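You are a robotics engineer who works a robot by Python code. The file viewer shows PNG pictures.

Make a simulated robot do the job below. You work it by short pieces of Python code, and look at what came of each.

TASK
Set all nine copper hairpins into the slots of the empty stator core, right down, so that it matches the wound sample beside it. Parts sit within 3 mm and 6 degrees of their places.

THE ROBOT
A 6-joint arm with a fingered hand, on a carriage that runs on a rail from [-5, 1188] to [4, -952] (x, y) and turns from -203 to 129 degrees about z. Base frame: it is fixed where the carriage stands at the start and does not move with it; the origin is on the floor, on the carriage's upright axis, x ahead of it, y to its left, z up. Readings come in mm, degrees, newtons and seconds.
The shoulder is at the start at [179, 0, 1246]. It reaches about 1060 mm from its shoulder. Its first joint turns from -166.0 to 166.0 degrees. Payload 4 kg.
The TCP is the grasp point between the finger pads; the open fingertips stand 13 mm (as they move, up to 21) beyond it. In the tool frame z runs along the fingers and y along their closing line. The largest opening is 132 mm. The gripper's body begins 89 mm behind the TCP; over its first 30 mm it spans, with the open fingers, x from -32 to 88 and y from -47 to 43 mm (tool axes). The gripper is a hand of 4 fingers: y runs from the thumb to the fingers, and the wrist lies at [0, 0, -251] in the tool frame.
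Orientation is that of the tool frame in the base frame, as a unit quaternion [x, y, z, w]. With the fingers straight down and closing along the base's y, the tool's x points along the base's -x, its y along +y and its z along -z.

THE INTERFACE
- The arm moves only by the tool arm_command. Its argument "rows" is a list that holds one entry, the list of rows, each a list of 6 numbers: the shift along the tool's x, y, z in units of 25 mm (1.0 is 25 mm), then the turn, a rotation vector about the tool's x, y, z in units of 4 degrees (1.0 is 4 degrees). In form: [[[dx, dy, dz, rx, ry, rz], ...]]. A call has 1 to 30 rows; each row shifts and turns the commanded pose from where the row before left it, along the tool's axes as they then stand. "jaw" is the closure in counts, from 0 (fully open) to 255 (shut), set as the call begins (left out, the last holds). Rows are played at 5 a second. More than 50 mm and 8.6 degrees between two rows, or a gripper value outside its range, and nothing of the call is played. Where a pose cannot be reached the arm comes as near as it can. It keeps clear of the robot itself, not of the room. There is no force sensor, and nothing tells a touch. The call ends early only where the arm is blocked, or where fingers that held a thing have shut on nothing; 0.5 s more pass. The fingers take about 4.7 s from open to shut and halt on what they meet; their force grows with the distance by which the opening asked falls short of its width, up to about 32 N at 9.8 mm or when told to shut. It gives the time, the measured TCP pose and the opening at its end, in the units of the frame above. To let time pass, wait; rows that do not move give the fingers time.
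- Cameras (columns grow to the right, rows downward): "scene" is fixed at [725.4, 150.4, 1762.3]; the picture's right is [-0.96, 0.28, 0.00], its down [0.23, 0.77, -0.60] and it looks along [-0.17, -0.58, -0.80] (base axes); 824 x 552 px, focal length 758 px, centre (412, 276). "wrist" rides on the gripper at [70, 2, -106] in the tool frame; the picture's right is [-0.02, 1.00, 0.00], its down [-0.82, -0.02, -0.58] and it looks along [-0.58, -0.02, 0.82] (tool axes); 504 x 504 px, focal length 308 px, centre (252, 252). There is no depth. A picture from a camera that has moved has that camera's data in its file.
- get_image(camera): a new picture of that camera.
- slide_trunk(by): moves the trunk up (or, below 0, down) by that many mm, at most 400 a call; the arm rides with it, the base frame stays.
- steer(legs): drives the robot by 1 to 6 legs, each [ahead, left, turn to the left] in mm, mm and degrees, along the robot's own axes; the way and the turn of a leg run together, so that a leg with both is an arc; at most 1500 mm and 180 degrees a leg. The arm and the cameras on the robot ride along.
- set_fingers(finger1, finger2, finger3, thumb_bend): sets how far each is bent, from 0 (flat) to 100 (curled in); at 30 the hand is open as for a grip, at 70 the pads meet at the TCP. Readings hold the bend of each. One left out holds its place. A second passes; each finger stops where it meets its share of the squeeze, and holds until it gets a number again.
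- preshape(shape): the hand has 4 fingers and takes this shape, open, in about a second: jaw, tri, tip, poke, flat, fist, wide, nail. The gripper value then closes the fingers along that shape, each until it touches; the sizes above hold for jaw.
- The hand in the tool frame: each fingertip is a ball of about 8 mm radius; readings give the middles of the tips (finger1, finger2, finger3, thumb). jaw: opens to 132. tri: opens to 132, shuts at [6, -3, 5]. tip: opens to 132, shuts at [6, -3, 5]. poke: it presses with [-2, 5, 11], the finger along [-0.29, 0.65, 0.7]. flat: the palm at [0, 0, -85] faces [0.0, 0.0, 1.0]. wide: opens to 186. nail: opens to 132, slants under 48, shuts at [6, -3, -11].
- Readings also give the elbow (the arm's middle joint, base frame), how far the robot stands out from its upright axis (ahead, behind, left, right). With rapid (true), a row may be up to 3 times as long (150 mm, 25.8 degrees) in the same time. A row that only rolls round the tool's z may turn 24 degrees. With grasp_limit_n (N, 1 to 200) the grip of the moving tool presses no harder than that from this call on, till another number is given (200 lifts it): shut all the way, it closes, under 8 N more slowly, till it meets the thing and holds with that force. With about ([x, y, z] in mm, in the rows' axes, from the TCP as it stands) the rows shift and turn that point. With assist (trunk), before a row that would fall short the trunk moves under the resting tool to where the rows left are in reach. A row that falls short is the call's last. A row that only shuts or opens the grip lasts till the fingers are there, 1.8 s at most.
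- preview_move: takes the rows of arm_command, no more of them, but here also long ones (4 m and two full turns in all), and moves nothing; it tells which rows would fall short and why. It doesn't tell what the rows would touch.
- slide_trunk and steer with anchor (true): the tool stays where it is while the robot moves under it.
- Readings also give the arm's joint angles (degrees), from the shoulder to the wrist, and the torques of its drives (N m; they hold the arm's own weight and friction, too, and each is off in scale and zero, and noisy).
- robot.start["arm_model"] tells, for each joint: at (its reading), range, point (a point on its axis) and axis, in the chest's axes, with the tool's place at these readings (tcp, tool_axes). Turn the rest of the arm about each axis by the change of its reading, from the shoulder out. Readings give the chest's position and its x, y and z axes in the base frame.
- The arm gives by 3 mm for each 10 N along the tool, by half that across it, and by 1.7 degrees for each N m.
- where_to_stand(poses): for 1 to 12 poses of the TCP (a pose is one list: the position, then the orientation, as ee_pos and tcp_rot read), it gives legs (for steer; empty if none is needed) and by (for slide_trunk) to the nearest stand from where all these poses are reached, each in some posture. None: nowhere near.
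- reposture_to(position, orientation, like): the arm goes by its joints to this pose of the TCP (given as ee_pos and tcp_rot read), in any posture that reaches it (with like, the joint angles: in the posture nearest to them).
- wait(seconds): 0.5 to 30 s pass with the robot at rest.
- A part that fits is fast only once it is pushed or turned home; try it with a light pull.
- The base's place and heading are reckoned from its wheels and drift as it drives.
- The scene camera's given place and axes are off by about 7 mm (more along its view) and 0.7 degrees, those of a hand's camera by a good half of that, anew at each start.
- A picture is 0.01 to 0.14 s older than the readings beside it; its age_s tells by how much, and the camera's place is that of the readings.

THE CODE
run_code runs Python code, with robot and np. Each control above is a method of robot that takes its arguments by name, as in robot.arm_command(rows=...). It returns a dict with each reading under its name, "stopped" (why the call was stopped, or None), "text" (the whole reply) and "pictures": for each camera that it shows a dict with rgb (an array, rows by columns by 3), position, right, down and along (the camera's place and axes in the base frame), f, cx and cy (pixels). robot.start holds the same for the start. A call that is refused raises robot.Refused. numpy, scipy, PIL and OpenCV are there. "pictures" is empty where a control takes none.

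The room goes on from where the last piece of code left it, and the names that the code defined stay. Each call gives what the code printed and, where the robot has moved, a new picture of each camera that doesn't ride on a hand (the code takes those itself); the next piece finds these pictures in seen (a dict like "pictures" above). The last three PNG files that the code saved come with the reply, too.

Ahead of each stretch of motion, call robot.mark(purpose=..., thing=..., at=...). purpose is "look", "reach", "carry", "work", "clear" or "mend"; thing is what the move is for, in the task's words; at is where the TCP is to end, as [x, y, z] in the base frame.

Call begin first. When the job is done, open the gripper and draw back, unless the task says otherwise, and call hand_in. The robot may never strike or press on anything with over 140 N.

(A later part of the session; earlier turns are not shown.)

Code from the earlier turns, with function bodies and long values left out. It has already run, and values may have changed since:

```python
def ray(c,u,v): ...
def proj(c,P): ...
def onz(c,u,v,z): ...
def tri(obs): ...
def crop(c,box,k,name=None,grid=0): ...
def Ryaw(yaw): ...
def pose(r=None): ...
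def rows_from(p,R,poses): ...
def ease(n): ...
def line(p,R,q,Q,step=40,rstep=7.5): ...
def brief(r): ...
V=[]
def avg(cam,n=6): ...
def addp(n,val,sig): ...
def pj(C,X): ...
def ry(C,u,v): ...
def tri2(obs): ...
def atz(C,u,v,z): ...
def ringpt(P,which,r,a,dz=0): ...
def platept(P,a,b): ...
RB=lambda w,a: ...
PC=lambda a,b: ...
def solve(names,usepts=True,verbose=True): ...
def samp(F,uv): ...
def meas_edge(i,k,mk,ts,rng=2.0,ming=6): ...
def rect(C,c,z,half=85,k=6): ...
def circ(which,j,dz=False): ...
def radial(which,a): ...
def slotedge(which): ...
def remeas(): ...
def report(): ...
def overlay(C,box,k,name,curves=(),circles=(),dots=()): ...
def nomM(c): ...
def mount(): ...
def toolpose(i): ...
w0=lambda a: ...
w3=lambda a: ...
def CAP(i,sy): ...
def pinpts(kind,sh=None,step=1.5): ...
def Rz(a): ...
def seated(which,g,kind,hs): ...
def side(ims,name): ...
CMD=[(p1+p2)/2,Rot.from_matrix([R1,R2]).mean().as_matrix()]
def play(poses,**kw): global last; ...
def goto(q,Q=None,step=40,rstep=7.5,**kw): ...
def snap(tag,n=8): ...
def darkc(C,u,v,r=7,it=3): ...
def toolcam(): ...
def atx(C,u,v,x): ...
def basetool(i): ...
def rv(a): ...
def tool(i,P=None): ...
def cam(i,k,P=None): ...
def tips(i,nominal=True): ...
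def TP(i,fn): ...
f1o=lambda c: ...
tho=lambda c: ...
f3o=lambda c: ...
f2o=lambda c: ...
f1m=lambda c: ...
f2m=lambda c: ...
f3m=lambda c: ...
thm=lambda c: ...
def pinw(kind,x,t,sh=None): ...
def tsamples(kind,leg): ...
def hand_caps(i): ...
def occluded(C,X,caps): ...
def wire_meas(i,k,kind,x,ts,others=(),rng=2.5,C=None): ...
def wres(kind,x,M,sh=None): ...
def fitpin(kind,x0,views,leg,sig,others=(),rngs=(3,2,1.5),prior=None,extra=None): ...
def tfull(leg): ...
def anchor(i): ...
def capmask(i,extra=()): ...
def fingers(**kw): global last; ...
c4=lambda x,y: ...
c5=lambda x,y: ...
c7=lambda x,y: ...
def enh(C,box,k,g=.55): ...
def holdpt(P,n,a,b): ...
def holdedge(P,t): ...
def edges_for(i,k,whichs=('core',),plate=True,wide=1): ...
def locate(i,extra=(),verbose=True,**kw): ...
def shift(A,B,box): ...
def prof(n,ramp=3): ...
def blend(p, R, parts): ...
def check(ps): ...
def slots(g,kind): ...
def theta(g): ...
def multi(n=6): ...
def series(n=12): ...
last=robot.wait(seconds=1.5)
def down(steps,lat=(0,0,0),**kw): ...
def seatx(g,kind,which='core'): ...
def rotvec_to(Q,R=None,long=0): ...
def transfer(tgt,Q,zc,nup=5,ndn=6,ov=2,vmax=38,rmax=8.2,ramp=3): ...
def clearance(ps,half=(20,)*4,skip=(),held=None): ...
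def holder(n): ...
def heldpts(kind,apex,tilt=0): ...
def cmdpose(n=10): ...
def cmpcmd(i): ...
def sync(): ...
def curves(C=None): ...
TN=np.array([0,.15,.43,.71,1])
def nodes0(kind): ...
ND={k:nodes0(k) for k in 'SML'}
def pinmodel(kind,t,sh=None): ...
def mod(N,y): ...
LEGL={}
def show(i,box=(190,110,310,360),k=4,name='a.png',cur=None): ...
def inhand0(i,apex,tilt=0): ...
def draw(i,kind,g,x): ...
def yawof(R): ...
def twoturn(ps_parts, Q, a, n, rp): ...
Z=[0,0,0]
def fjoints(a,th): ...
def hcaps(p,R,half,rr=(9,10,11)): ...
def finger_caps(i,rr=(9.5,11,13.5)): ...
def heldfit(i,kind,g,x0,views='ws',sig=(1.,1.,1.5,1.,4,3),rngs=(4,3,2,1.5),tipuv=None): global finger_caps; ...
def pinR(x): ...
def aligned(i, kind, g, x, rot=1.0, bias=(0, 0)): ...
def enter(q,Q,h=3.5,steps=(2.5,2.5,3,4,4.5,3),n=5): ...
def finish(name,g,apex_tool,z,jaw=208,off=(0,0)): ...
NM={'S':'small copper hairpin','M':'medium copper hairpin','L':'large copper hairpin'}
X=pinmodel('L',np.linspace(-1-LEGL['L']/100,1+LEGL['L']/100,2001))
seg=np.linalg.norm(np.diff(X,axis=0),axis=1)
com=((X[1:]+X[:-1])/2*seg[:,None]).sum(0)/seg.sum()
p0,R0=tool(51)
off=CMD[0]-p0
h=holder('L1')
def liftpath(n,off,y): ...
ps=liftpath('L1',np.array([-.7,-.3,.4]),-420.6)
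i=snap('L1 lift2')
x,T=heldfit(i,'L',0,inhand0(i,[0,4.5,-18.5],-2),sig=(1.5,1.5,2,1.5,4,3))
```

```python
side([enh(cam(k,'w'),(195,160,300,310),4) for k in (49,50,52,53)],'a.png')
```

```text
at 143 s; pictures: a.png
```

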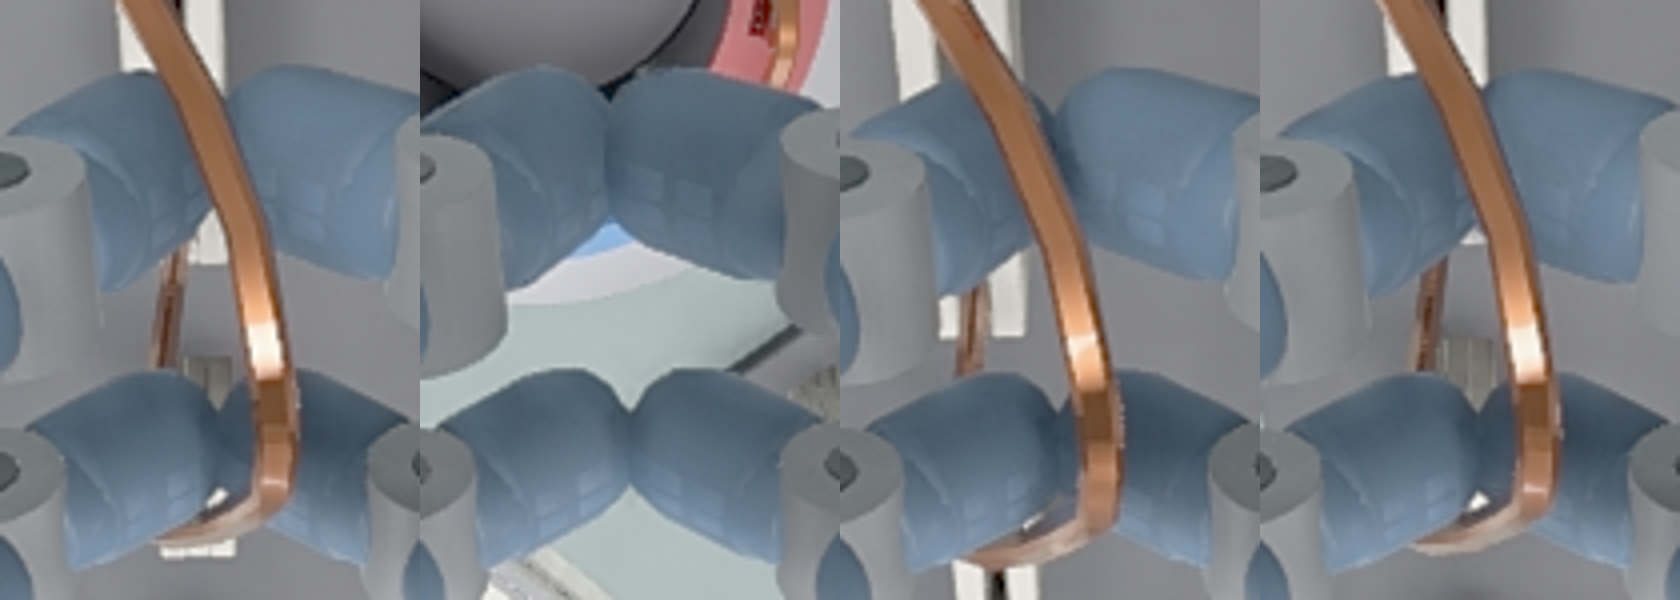

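```python
play(ps[6:])
ts,Fs,cs=series(8)
i=snap('L1 out'); locate(i,verbose=False)
print(ts)
side([enh(dict(F=F),(190,60,310,320),2) for F in Fs[:6]],'c.png')
show(i,box=(170,50,310,320),cur=[])
```

```text
t 144.3 pos [ 668.  -420.3 1013.3] yaw 90.16 z [-0.24 -0.08] grip 0.0 stop None j [14.0, 35.4, 0.0, 114.0, -0.2, 30.7, -14.2]
   read-cmd [0.15 0.6  0.4 ] [-0.08  0.24 -0.14] tips [[17.7, 4.1, 2.1], [-18.6, 4.7, 3.6], [-17.7, -5.1, 2.4], [18.2, -3.6, 3.6]]
view 54 camtool-cmd [ 1.09 -0.12  0.36] [-0.1   0.09  0.01]
tool [ 668.53 -420.46 1013.27] -cmd [0.68 0.44 0.37] [-0.08  0.11 -0.  ]
[None, None, None, None, None, None, None, None]
at 145 s; pictures: scene, c.png, a.png
```

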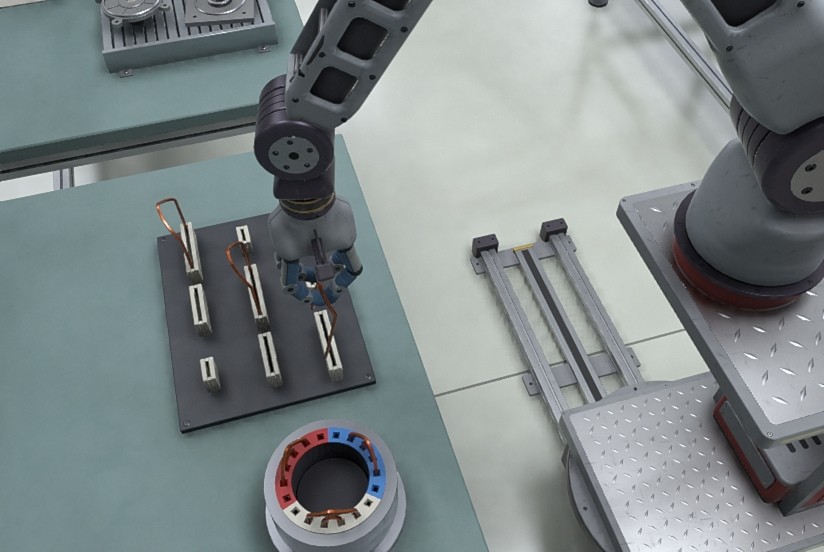

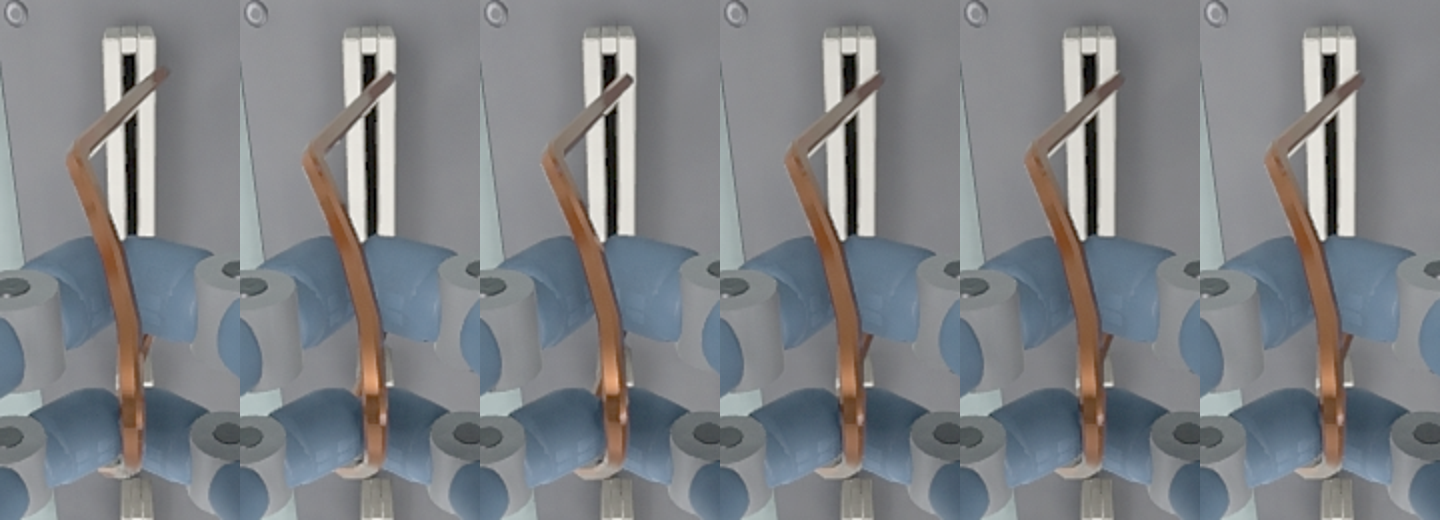

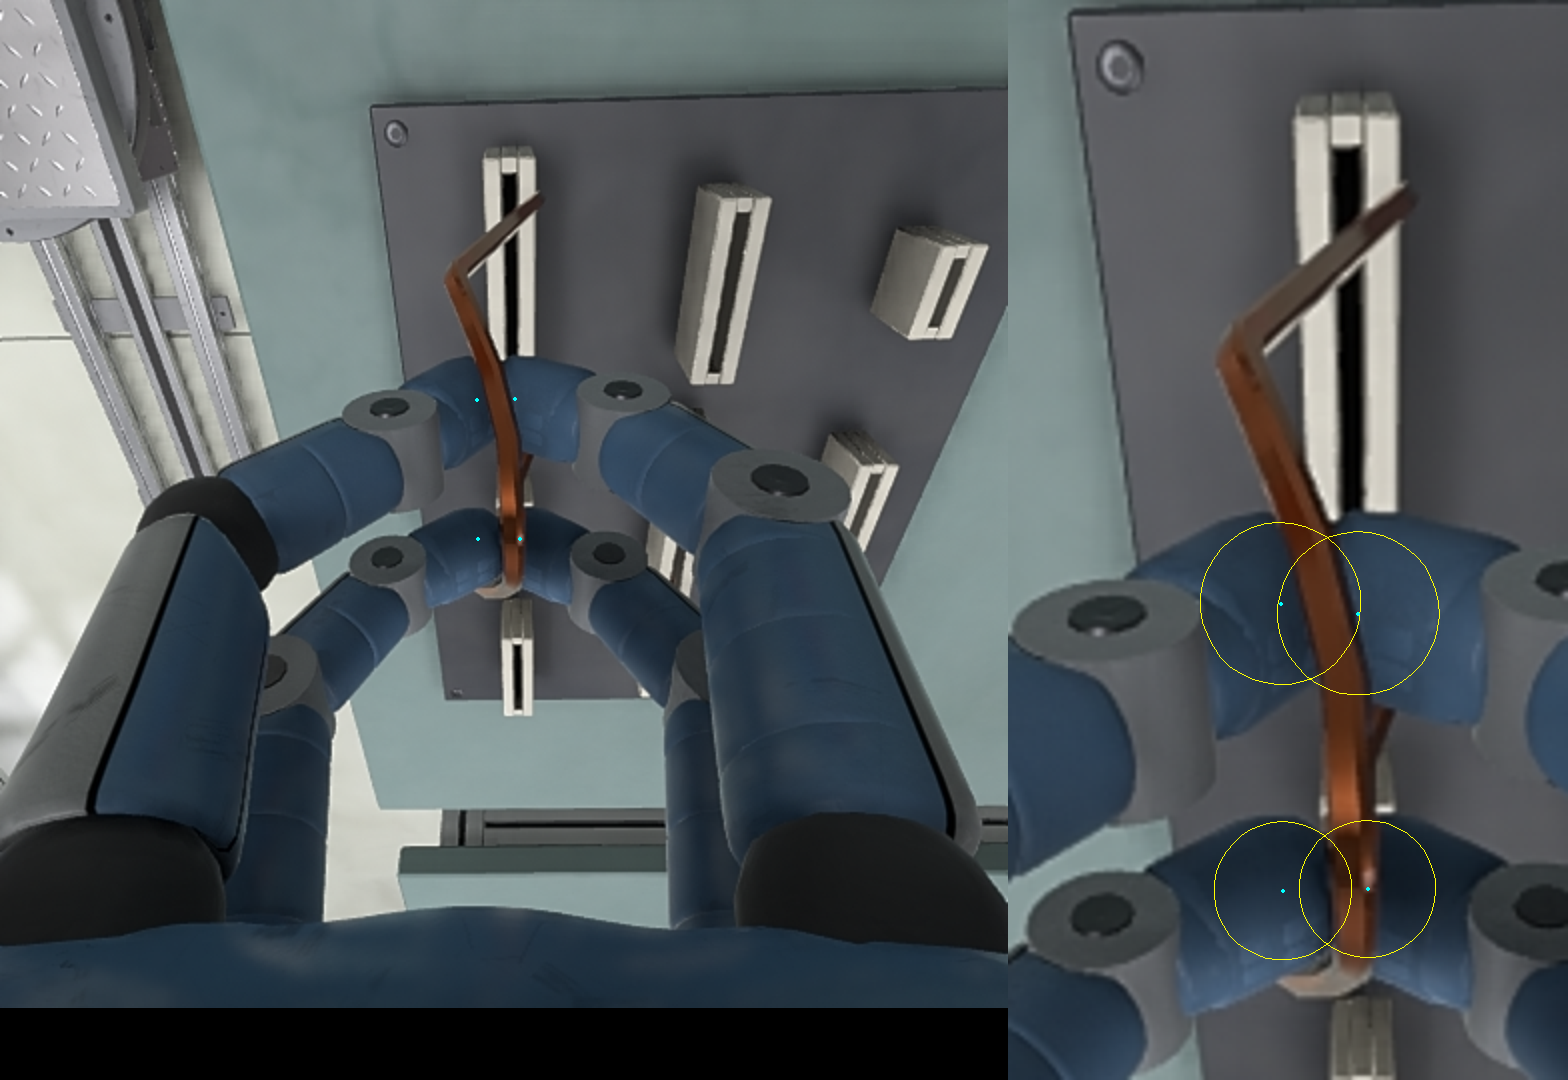

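```python
i=snap('L1 out b'); locate(i,verbose=False)
x,T=heldfit(i,'L',0,inhand0(i,[0,2.5,-19.5],-11),sig=(1.5,1.5,2,1.5,4,3))
print(T)
ts,Fs,cs=series(8); print([c['text'][:80] for c in cs[:3]]); print([c['pictures']['wrist'].get('age_s') for c in cs])
side([enh(dict(F=F),(190,60,310,320),2) for F in Fs[:6]],'c.png')
show(i,box=(170,50,310,320),cur=[pinw('L',x,tfull(LEGL['L']))])
```

```text
view 55 camtool-cmd [ 1.09 -0.12  0.36] [-0.1   0.09  0.01]
tool [ 668.53 -420.46 1013.27] -cmd [0.68 0.44 0.37] [-0.08  0.11 -0.  ]
pin [ 671.76 -419.21 1035.69   -0.69  -13.05    0.46] sd [0.15 0.23 0.37 0.23 0.16 0.2 ] [65, 60] theta -39.62135163154045
apex tool [  1.2    3.19 -22.43] tips tool [[-39.85, 13.99, 102.08], [39.66, 13.88, 102.92]]
tips - slots (along, outward, down; far/near) [[-172.6, 105.38, 29.37], [-191.07, 54.27, 30.31]]
[[ 682.53 -460.38  911.22]
 [ 682.   -380.87  910.27]]
['taken', 'taken', 'taken']
[0.051, 0.051, 0.051, 0.051, 0.051, 0.051, 0.051, 0.051]
at 145 s; pictures: b.png, c.png, a.png
```

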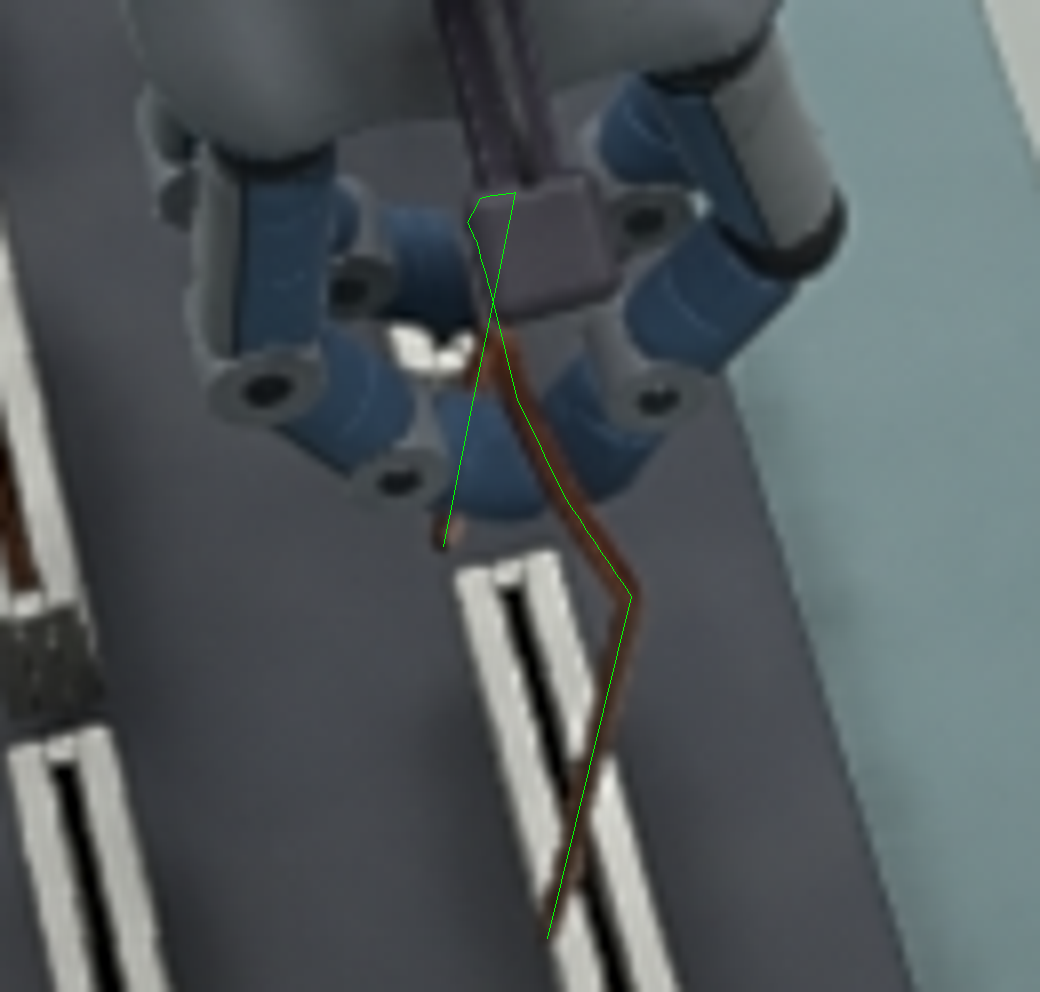

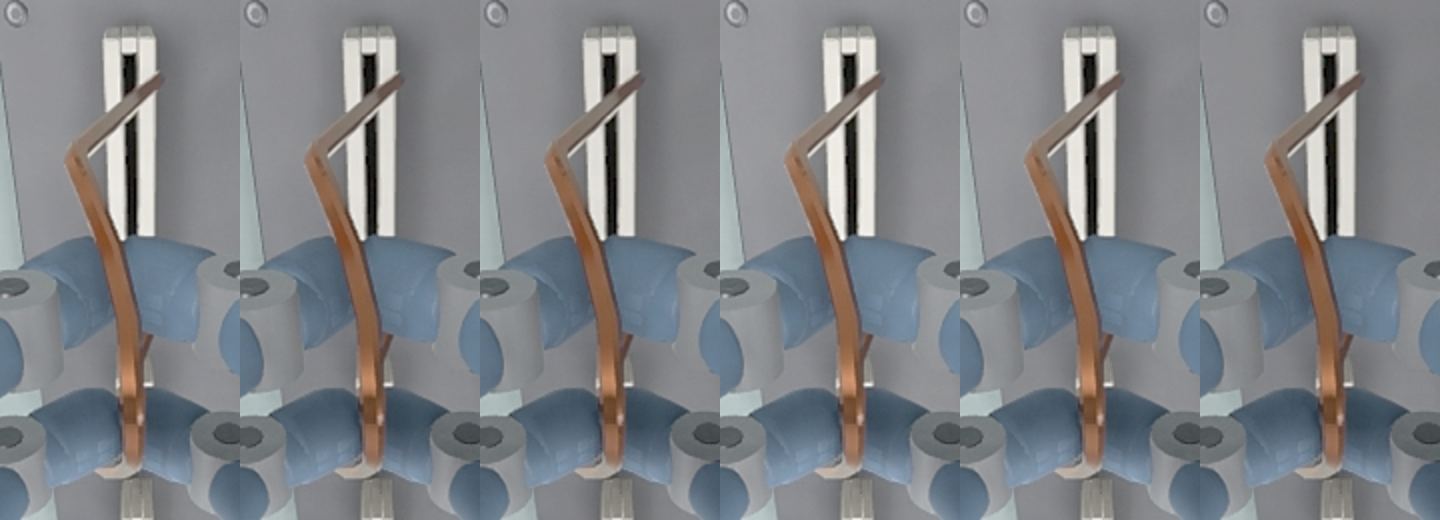

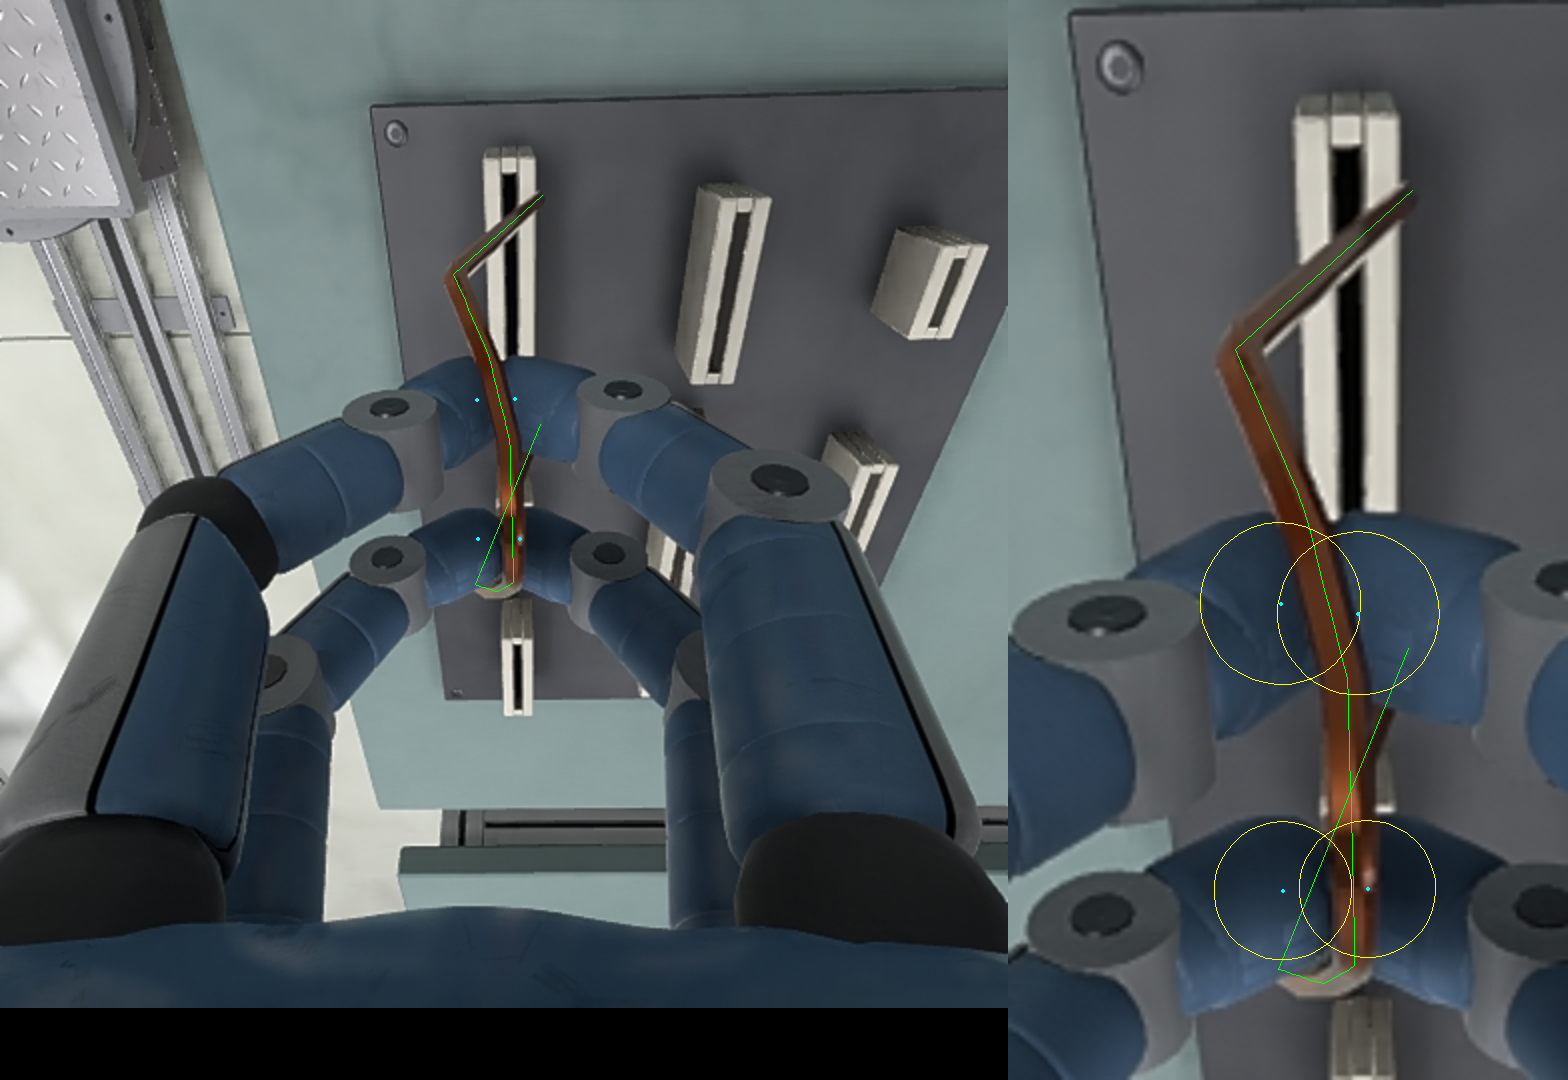

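```python
def swing(ps,Ts=(.5,.53,.56,.59,.62)):
    P=np.array([CMD[0]]+[p for p,_ in ps]); v=np.diff(P,axis=0)/.2; dv=np.diff(np.r_[[[0,0,0]],v,[[0,0,0]]],axis=0)
    ys=np.array([CMD[1][:,1]]+[R[:,1] for _,R in ps]); a=(dv*ys).sum(1); t=np.arange(len(a))*.2
    return np.round([abs((a*np.exp(2j*np.pi*t/T)).sum())*T/2/np.pi*1.46 for T in Ts],2)
sync()
g=0; Q=Ryaw(90+theta(g)); tipt=np.array([0,13.3,102.6])
q=slots(g,'L').mean(0)-Q@tipt+[0,0,12]; print(q,slots(g,'L'))
d=q-CMD[0]; top=1094
for nh,rp in ((15,5),(15,6),(15,7.5),(16,6),(16,8),(14,7),(14,5.5)):
    ps=blend(CMD[0],CMD[1],[(0,9,[0,0,top-CMD[0][2]],Z,3),(1,nh,d*[1,1,0],rotvec_to(Q),rp),(nh-2,8,[0,0,q[2]-top],Z,3.5)])
    print(nh,rp,swing(ps)); clearance(ps,half=(5,)*4,skip=['L1'],held=heldpts('L',[0,3,-22],-13))
ps=blend(CMD[0],CMD[1],[(0,9,[0,0,top-CMD[0][2]],Z,3),(1,15,d*[1,1,0],rotvec_to(Q),7.5),(13,8,[0,0,q[2]-top],Z,3.5)])
cc=np.array([711.09,-208.42])
for p,R in ps:
    tt=p+np.array([[-39.7,14,103],[39.7,14,103]])@R.T; print(p,np.linalg.norm(tt[:,:2]-cc,axis=1).round(0),tt[0,2].round(0))
```

```text
sync [0.1  0.14 0.33] [ 0.05 -0.02  0.02]
[ 726.49 -221.18 1055.19] [[ 711.43 -260.23  940.59]
 [ 762.04 -199.09  940.59]]
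15 5 [0.42 0.48 0.21 0.28 0.57]
clearance {'held-M1': 14.8}
15 6 [0.25 0.27 0.07 0.39 0.65]
clearance {'held-M1': 14.8}
15 7.5 [0.23 0.25 0.07 0.26 0.46]
clearance {'held-M1': 14.8}
16 6 [0.02 0.28 0.38 0.18 0.25]
clearance {'held-M1': 14.8}
16 8 [0.04 0.2  0.28 0.13 0.17]
clearance {'held-M1': 14.8}
14 7 [0.21 0.08 0.35 0.47 0.36]
clearance {'held-M1': 14.8}
14 5.5 [0.26 0.12 0.48 0.66 0.54]
clearance {'held-M1': 14.8}
[ 667.94 -420.76 1014.91] [254. 175.] 912.0
[ 668.18 -419.95 1022.47] [253. 174.] 919.0
[ 669.39 -415.84 1034.54] [249. 170.] 932.0
[ 671.86 -407.39 1047.26] [241. 162.] 944.0
[ 675.7  -394.31 1059.97] [228. 149.] 957.0
[ 680.81 -376.92 1072.69] [211. 132.] 970.0
[ 686.93 -356.04 1084.76] [190. 112.] 982.0
[ 693.71 -332.92 1092.33] [167.  91.] 989.0
[ 700.72 -309.02 1094.  ] [143.  71.] 991.0
[ 707.51 -285.89 1094.  ] [120.  55.] 991.0
[ 713.63 -265.02 1094.  ] [98. 46.] 991.0
[ 718.73 -247.63 1094.  ] [80. 44.] 991.0
[ 722.57 -234.54 1094.  ] [66. 47.] 991.0
[ 725.05 -226.09 1093.17] [57. 50.] 990.0
[ 726.25 -221.98 1089.27] [53. 52.] 986.0
[ 726.49 -221.18 1082.51] [52. 52.] 980.0
[ 726.49 -221.18 1074.59] [52. 52.] 972.0
[ 726.49 -221.18 1066.68] [52. 52.] 964.0
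[ 726.49 -221.18 1059.91] [52. 52.] 957.0
[ 726.49 -221.18 1056.02] [52. 52.] 953.0
[ 726.49 -221.18 1055.19] [52. 52.] 952.0
at 145 s; pictures: scene
```

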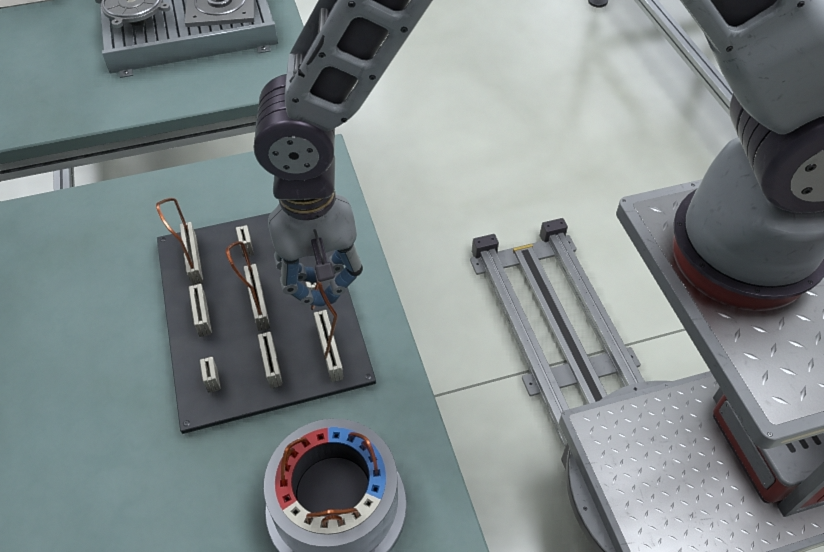

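```python
check(ps)
robot.mark(purpose='carry',thing=NM['L'],at=q.round(1).tolist())
play(ps)
ts,Fs,cs=series(8)
i=snap('L1 hover2'); locate(i,verbose=False)
x,T=heldfit(i,'L',0,inhand0(i,[0.5,3.1,-22],-13),sig=(1.5,1.5,1.5,1.5,4,3))
side([enh(dict(F=F),(190,60,310,320),2) for F in Fs[:6]],'c.png')
```

```text
21 rows; max 25.25732092210715 4.784248819818321
every row is in reach
t 149.4 pos [ 724.4 -222.4 1054.4] yaw 50.41 z [-0.16 -0.2 ] grip 0.0 stop None j [-8.0, 35.4, 0.0, 104.6, -0.2, 40.2, 47.6]
   read-cmd [-2.09 -1.22 -0.79] [-0.2   0.16  0.04] tips [[18.3, 5.3, 3.1], [-18.6, 4.7, 3.6], [-17.7, -5.1, 2.4], [17.9, -5.2, 3.9]]
view 56 camtool-cmd [-1.83 -1.96 -0.46] [-0.22 -0.    0.17]
tool [ 724.8  -222.42 1054.27] -cmd [-1.69 -1.24 -0.91] [-0.25  0.07  0.11]
pin [ 728.22 -224.38 1074.19   -1.43  -12.33  -38.83] sd [0.18 0.16 0.25 0.14 0.12 0.22] [62, 53] theta -39.62135163154045
apex tool [  0.58   3.93 -19.92] tips tool [[-41.66, 13.02, 104.33], [37.84, 12.29, 105.97]]
tips - slots (along, outward, down; far/near) [[-4.42, -0.51, -9.55], [-4.3, -1.4, -7.58]]
at 150 s; pictures: scene, a.png, b.png, c.png
```

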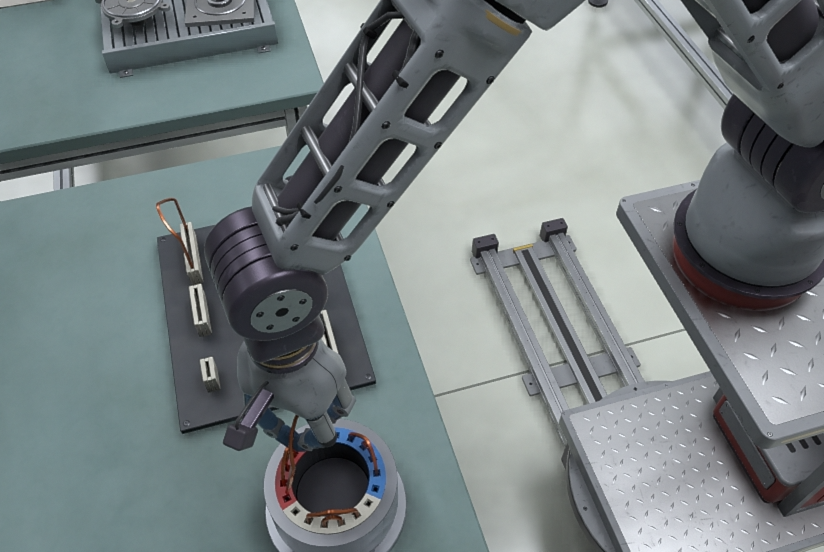

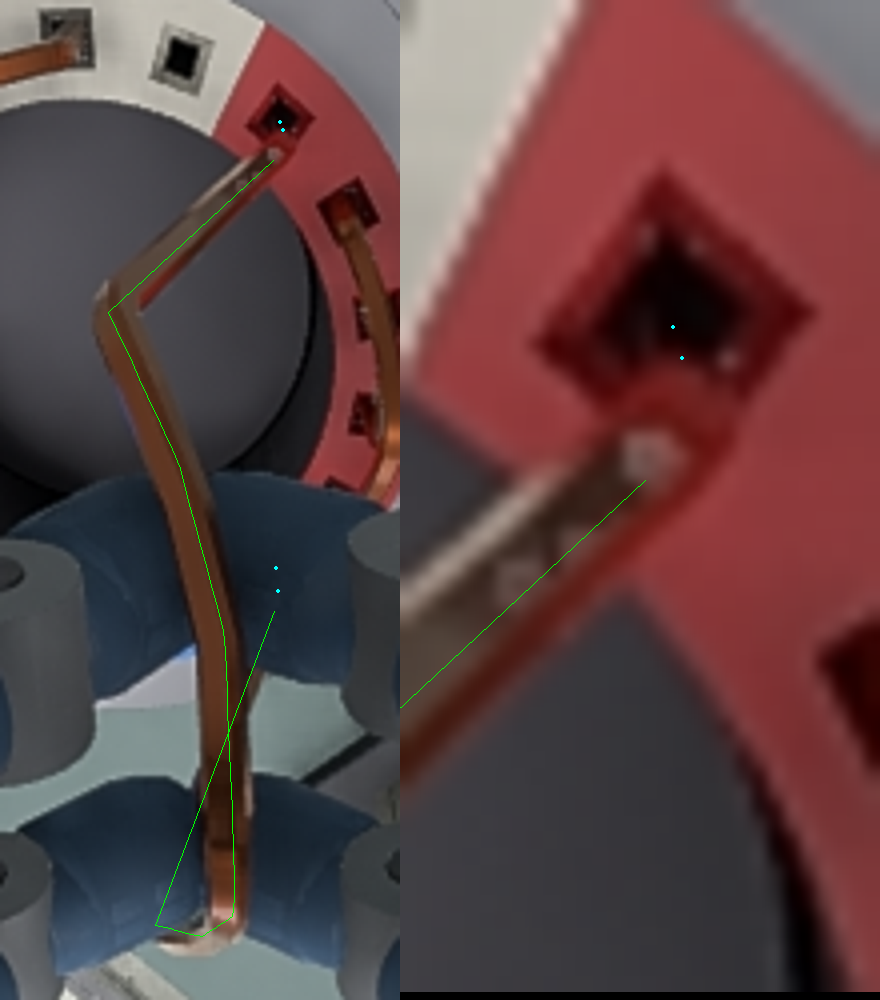

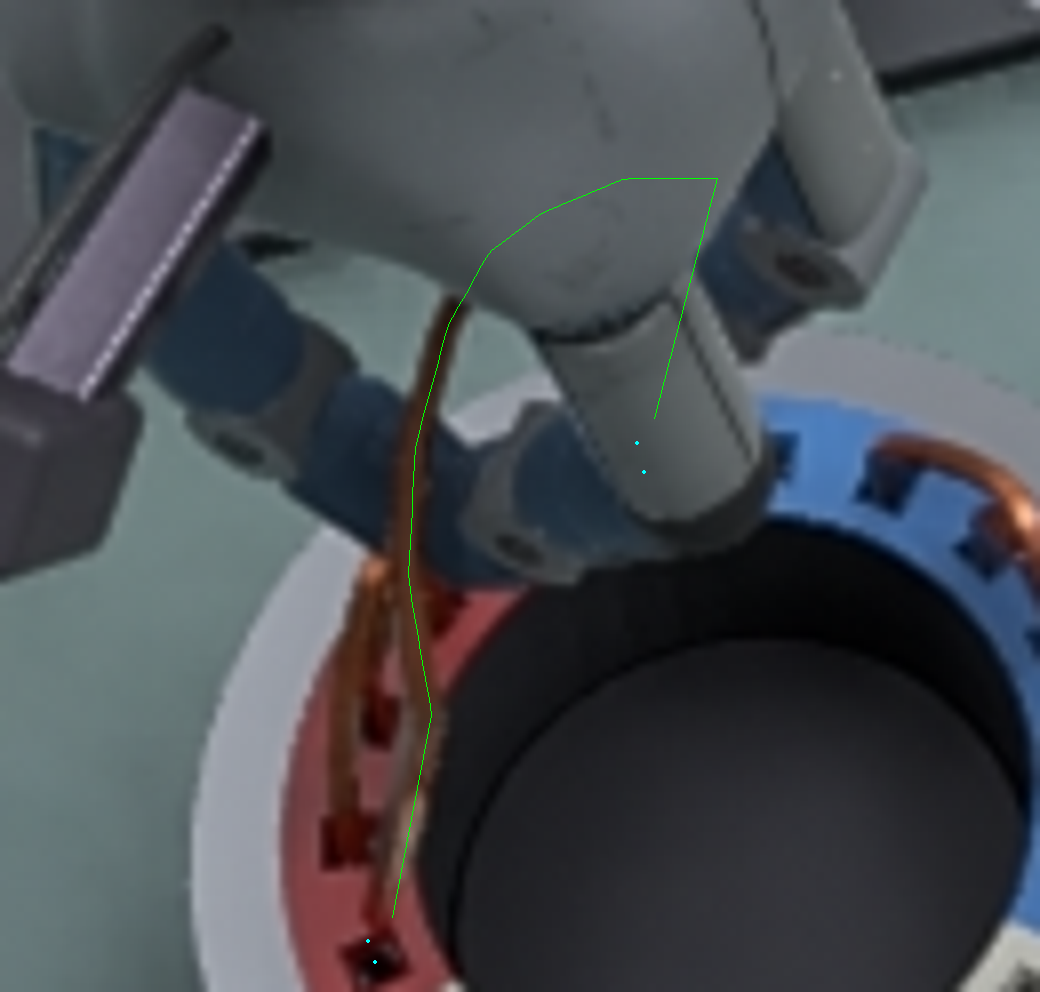

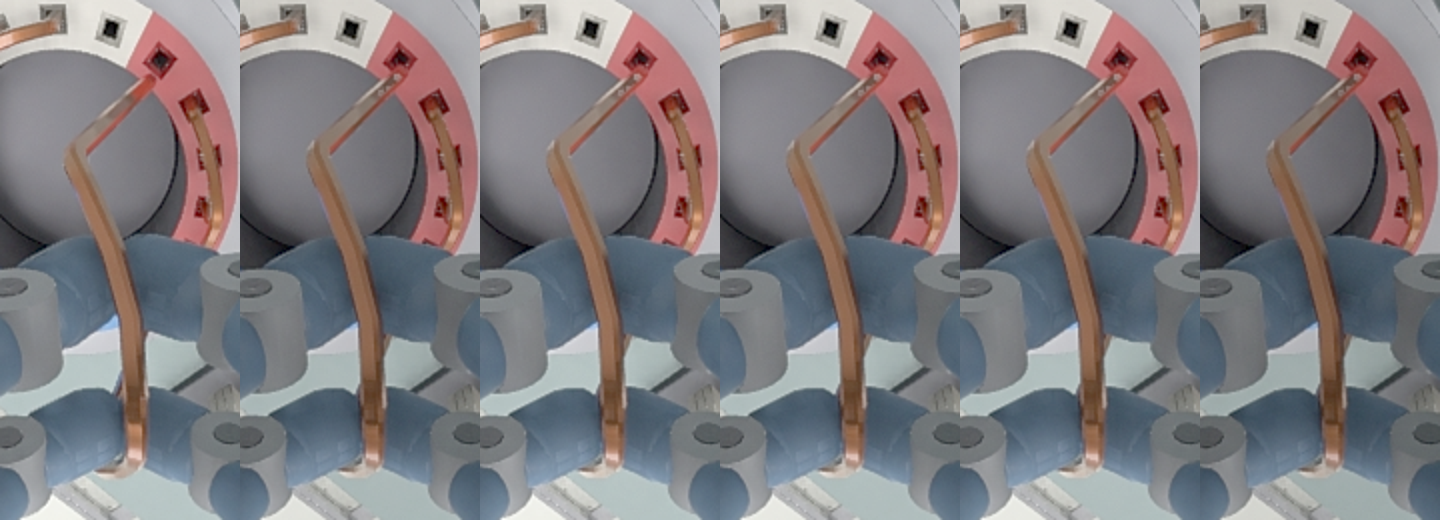

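```python
def legx(F,row=118):
    # column of the near leg in one picture row, from the difference to the row's background
    return None
FF=[]
for k in range(3):
    last=robot.wait(seconds=.5); print(last['time'],last['fingertips'])
    ts,Fs,cs=series(4); FF+=Fs
side([enh(dict(F=F),(250,75,285,120),4) for F in FF],'c.png')
print([round(float(np.abs(F-FF[-1])[95:140,222:275].mean()),2) for F in FF])
```

```text
150.1 [[17.6, 4.5, 2.0], [-18.6, 4.7, 3.6], [-17.7, -5.1, 2.4], [17.7, -3.6, 2.7]]
151.2 [[17.6, 4.5, 2.0], [-18.6, 4.7, 3.6], [-17.7, -5.1, 2.4], [17.7, -3.6, 2.7]]
152.3 [[17.9, 3.9, 2.0], [-18.6, 4.7, 3.6], [-17.7, -5.1, 2.4], [17.7, -3.6, 2.7]]
[8.1, 3.12, 9.81, 15.81, 11.17, 3.54, 10.2, 11.22, 3.59, 10.4, 4.36, 0.0]
at 152 s; pictures: scene, c.png
```

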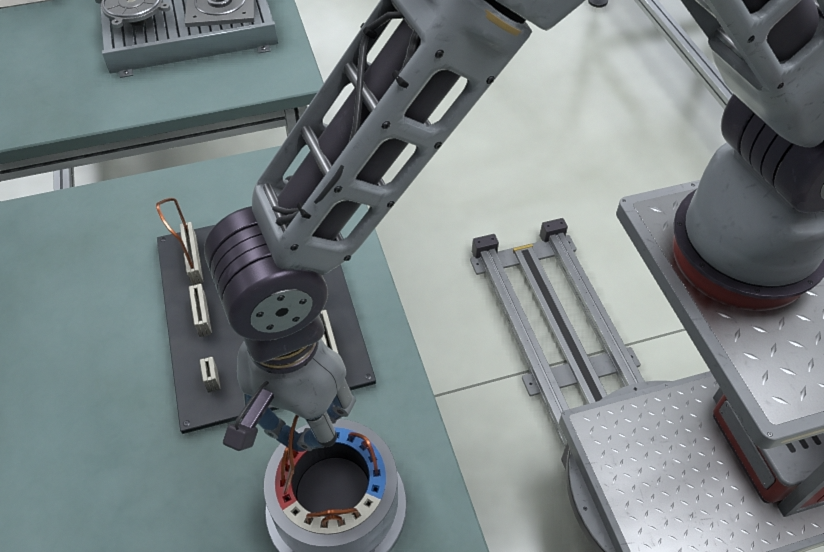

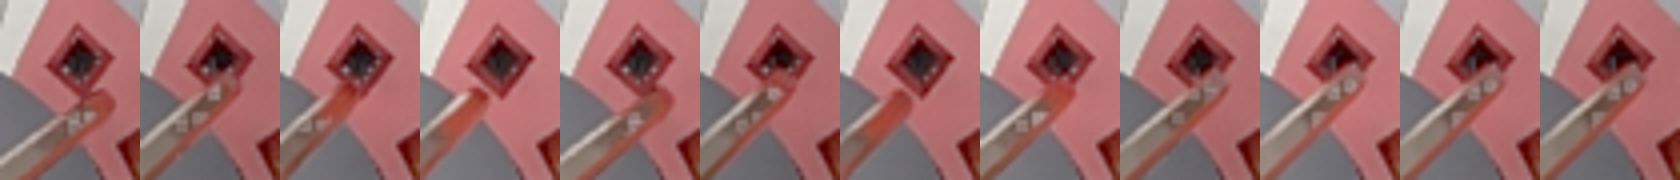

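```python
FF=[]
for k in range(3):
    last=robot.wait(seconds=.5); print(last['time'],last['bend'],last['fingertips'])
    ts,Fs,cs=series(4); FF+=Fs
side([enh(dict(F=F),(250,75,285,120),4) for F in FF],'c.png')
print([round(float(np.abs(F-FF[-1])[95:140,222:275].mean()),2) for F in FF])
side([enh(dict(F=F),(195,160,300,310),4) for F in FF[::3]],'a.png')
```

```text
153.0 [72.0, 72.0, 72.0, 72.0] [[17.9, 3.9, 2.0], [-18.6, 4.7, 3.6], [-17.7, -5.1, 2.4], [17.7, -3.6, 2.7]]
153.9 [72.0, 72.0, 72.0, 72.0] [[17.0, 3.1, 1.7], [-18.6, 4.7, 3.6], [-17.7, -5.1, 2.4], [17.7, -3.6, 2.7]]
155.0 [72.0, 72.0, 72.0, 72.0] [[17.0, 3.1, 1.7], [-18.6, 4.7, 3.6], [-17.7, -5.1, 2.4], [17.7, -3.6, 2.7]]
[7.47, 3.2, 5.6, 6.59, 9.73, 9.28, 8.63, 4.55, 2.19, 3.65, 0.92, 0.0]
at 155 s; pictures: scene, c.png, a.png
```

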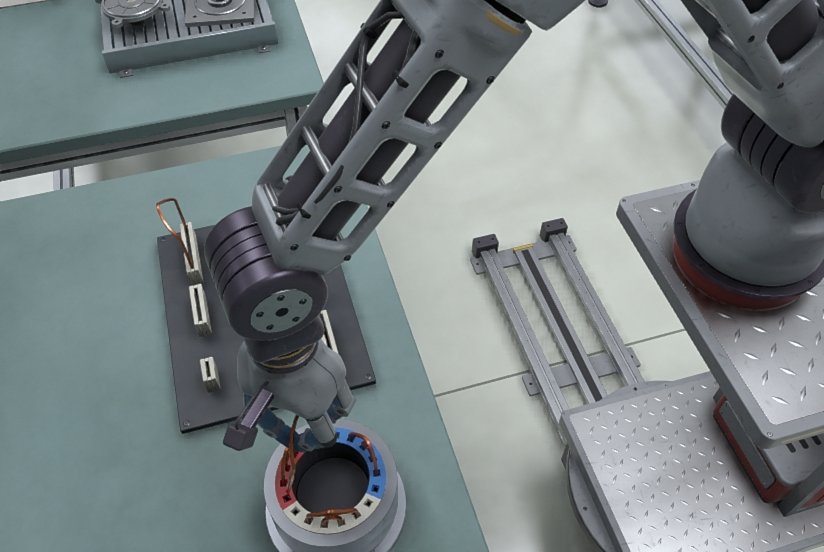

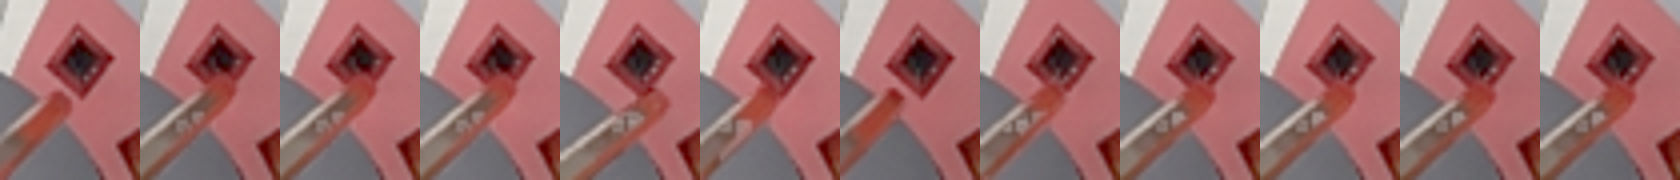

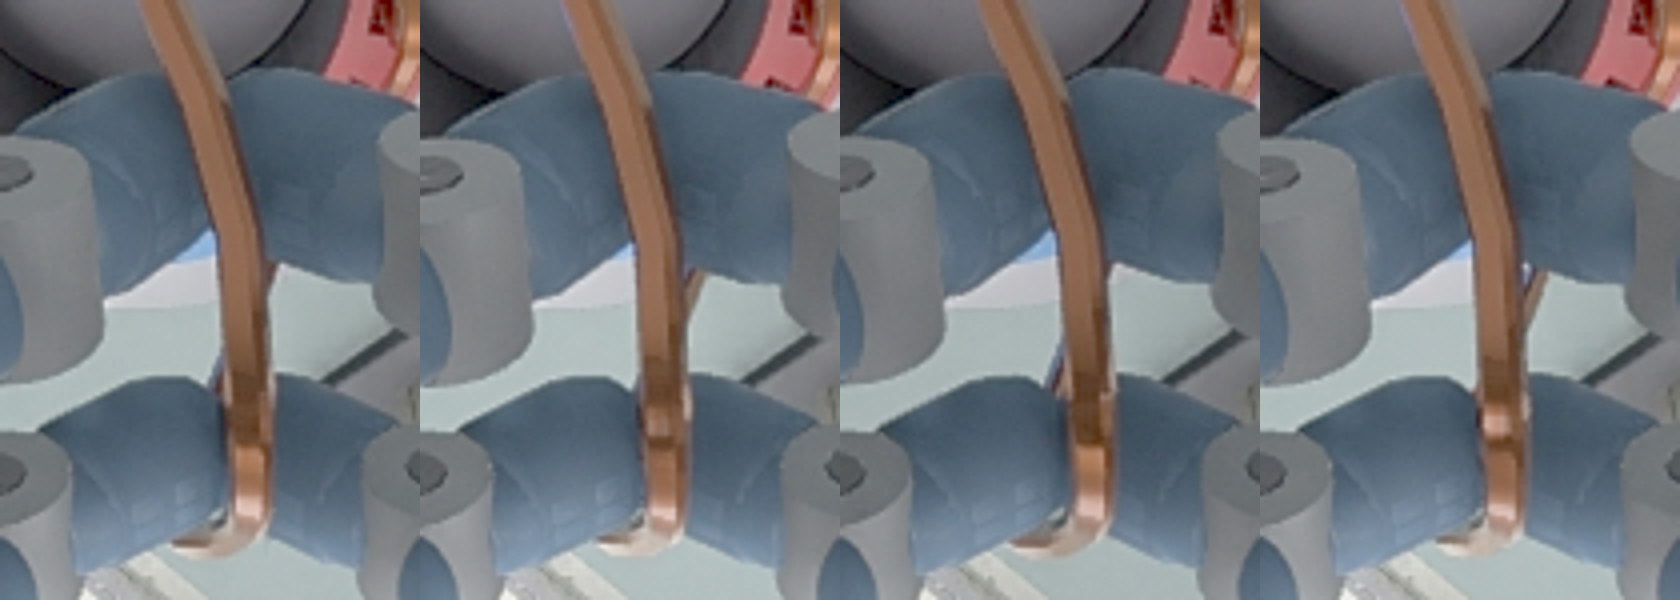

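```python
import cv2
def shift(F,G,box):
    a=F.mean(2).astype(np.float32); b=G.mean(2).astype(np.float32)
    x0,y0,x1,y1=box; W=np.array([[1,0,x0],[0,1,y0]],np.float32)
    try: cc,W=cv2.findTransformECC(b[y0:y1,x0:x1].copy(),a,W,cv2.MOTION_TRANSLATION,(3,100,1e-6),None,3)
    except Exception as e: return (np.nan,np.nan)
    return (round(float(W[0,2]-x0),2),round(float(W[1,2]-y0),2))
boxes=dict(thumb=(178,194,210,214),f1=(296,186,328,206),f3=(180,270,210,290),f2=(290,268,320,288),ring=(215,62,262,85))
for F in FF: print({n:shift(F,FF[-1],b) for n,b in boxes.items()})
```

```text
{'thumb': (-1.57, -0.12), 'f1': (2.53, -0.17), 'f3': (-0.1, 0.11), 'f2': (-0.05, -0.02), 'ring': (-0.01, -0.05)}
{'thumb': (0.45, 0.34), 'f1': (-0.53, 0.18), 'f3': (-0.03, 0.1), 'f2': (-0.1, 0.04), 'ring': (-0.01, -0.06)}
{'thumb': (0.44, 0.35), 'f1': (-0.5, 0.17), 'f3': (-0.02, 0.13), 'f2': (-0.12, 0.05), 'ring': (-0.01, -0.06)}
{'thumb': (0.46, 0.34), 'f1': (-0.5, 0.17), 'f3': (-0.05, 0.14), 'f2': (-0.11, 0.05), 'ring': (-0.02, -0.05)}
{'thumb': (-1.25, -0.04), 'f1': (1.76, -0.14), 'f3': (0.11, 0.13), 'f2': (-0.23, 0.0), 'ring': (-0.05, -0.05)}
{'thumb': (-0.86, 0.04), 'f1': (1.3, -0.1), 'f3': (-0.12, 0.11), 'f2': (-0.01, -0.04), 'ring': (-0.02, -0.05)}
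{'thumb': (-1.36, -0.08), 'f1': (2.07, -0.14), 'f3': (-0.22, 0.11), 'f2': (0.02, -0.04), 'ring': (0.01, -0.08)}
{'thumb': (-0.07, 0.24), 'f1': (0.21, 0.03), 'f3': (-0.13, 0.13), 'f2': (0.0, -0.02), 'ring': (-0.01, -0.07)}
{'thumb': (-0.11, 0.2), 'f1': (0.18, 0.13), 'f3': (-0.05, 0.13), 'f2': (-0.01, 0.01), 'ring': (-0.0, -0.05)}
{'thumb': (-0.12, 0.21), 'f1': (0.16, 0.13), 'f3': (-0.03, 0.1), 'f2': (-0.03, 0.01), 'ring': (-0.0, -0.05)}
{'thumb': (-0.12, 0.21), 'f1': (0.16, 0.11), 'f3': (-0.03, 0.11), 'f2': (-0.01, 0.04), 'ring': (-0.01, -0.05)}
{'thumb': (-0.1, 0.23), 'f1': (0.14, 0.11), 'f3': (-0.03, 0.11), 'f2': (-0.02, 0.04), 'ring': (-0.0, -0.05)}
at 155 s; pictures: none, as the robot has not moved
```

```python
fingers(finger1=71,finger2=71,finger3=71,thumb_bend=71)
FF=[]
ts,Fs,cs=series(4); FF+=Fs
for k in range(2):
    last=robot.wait(seconds=.5); print(last['time'],last['bend'],last['fingertips'])
    ts,Fs,cs=series(4); FF+=Fs
side([enh(dict(F=F),(250,75,285,120),4) for F in FF],'c.png')
for F in FF: print({n:shift(F,FF[-1],b) for n,b in boxes.items()})
side([enh(dict(F=F),(195,160,300,310),4) for F in FF[::3]],'a.png')
```

```text
t 156.2 pos [ 724.4 -222.4 1054.8] yaw 50.41 z [-0.16 -0.2 ] grip 0.0 stop None j [-8.0, 35.4, 0.0, 104.6, -0.2, 40.2, 47.6]
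   bend [71.0, 71.0, 71.0, 71.0] tips [[17.7, 7.0, 4.2], [-18.3, 7.8, 4.0], [-17.5, -6.7, 5.3], [18.8, -7.7, 3.8]]
156.7 [71.0, 71.0, 71.0, 71.0] [[17.7, 7.0, 4.2], [-18.3, 7.8, 4.0], [-17.5, -6.7, 5.3], [18.2, -5.8, 4.8]]
157.2 [71.0, 71.0, 71.0, 71.0] [[17.7, 7.0, 4.2], [-18.3, 7.8, 4.0], [-17.5, -6.7, 5.3], [18.2, -5.8, 4.8]]
{'thumb': (-1.6, 0.26), 'f1': (-0.74, 0.12), 'f3': (0.16, 0.0), 'f2': (-0.06, -0.02), 'ring': (-0.04, -0.01)}
{'thumb': (-1.61, 0.28), 'f1': (-0.76, 0.12), 'f3': (0.15, -0.01), 'f2': (-0.08, -0.02), 'ring': (-0.04, -0.02)}
{'thumb': (-1.61, 0.27), 'f1': (-0.75, 0.12), 'f3': (0.18, 0.01), 'f2': (-0.06, -0.01), 'ring': (-0.04, -0.02)}
{'thumb': (-1.61, 0.28), 'f1': (-0.75, 0.11), 'f3': (0.16, 0.02), 'f2': (-0.06, -0.01), 'ring': (-0.04, -0.02)}
{'thumb': (-0.07, 0.16), 'f1': (0.03, 0.19), 'f3': (0.17, -0.0), 'f2': (-0.02, 0.02), 'ring': (-0.06, -0.04)}
{'thumb': (-0.1, 0.15), 'f1': (0.01, 0.18), 'f3': (0.18, -0.03), 'f2': (-0.03, 0.01), 'ring': (-0.06, -0.03)}
{'thumb': (-0.08, 0.15), 'f1': (0.0, 0.19), 'f3': (0.18, -0.01), 'f2': (-0.03, 0.03), 'ring': (-0.06, -0.03)}
{'thumb': (-0.1, 0.15), 'f1': (0.02, 0.2), 'f3': (0.17, -0.0), 'f2': (-0.03, 0.0), 'ring': (-0.03, -0.03)}
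{'thumb': (-0.05, 0.19), 'f1': (0.02, 0.18), 'f3': (0.16, -0.01), 'f2': (-0.01, 0.01), 'ring': (-0.01, -0.05)}
{'thumb': (-0.06, 0.16), 'f1': (0.02, 0.2), 'f3': (0.19, -0.01), 'f2': (-0.02, 0.04), 'ring': (-0.03, -0.06)}
{'thumb': (-0.08, 0.18), 'f1': (0.02, 0.19), 'f3': (0.15, 0.0), 'f2': (-0.02, 0.04), 'ring': (-0.0, -0.06)}
{'thumb': (-0.07, 0.17), 'f1': (0.0, 0.18), 'f3': (0.17, 0.0), 'f2': (-0.02, 0.03), 'ring': (-0.0, -0.06)}
at 157 s; pictures: scene, c.png, a.png
```

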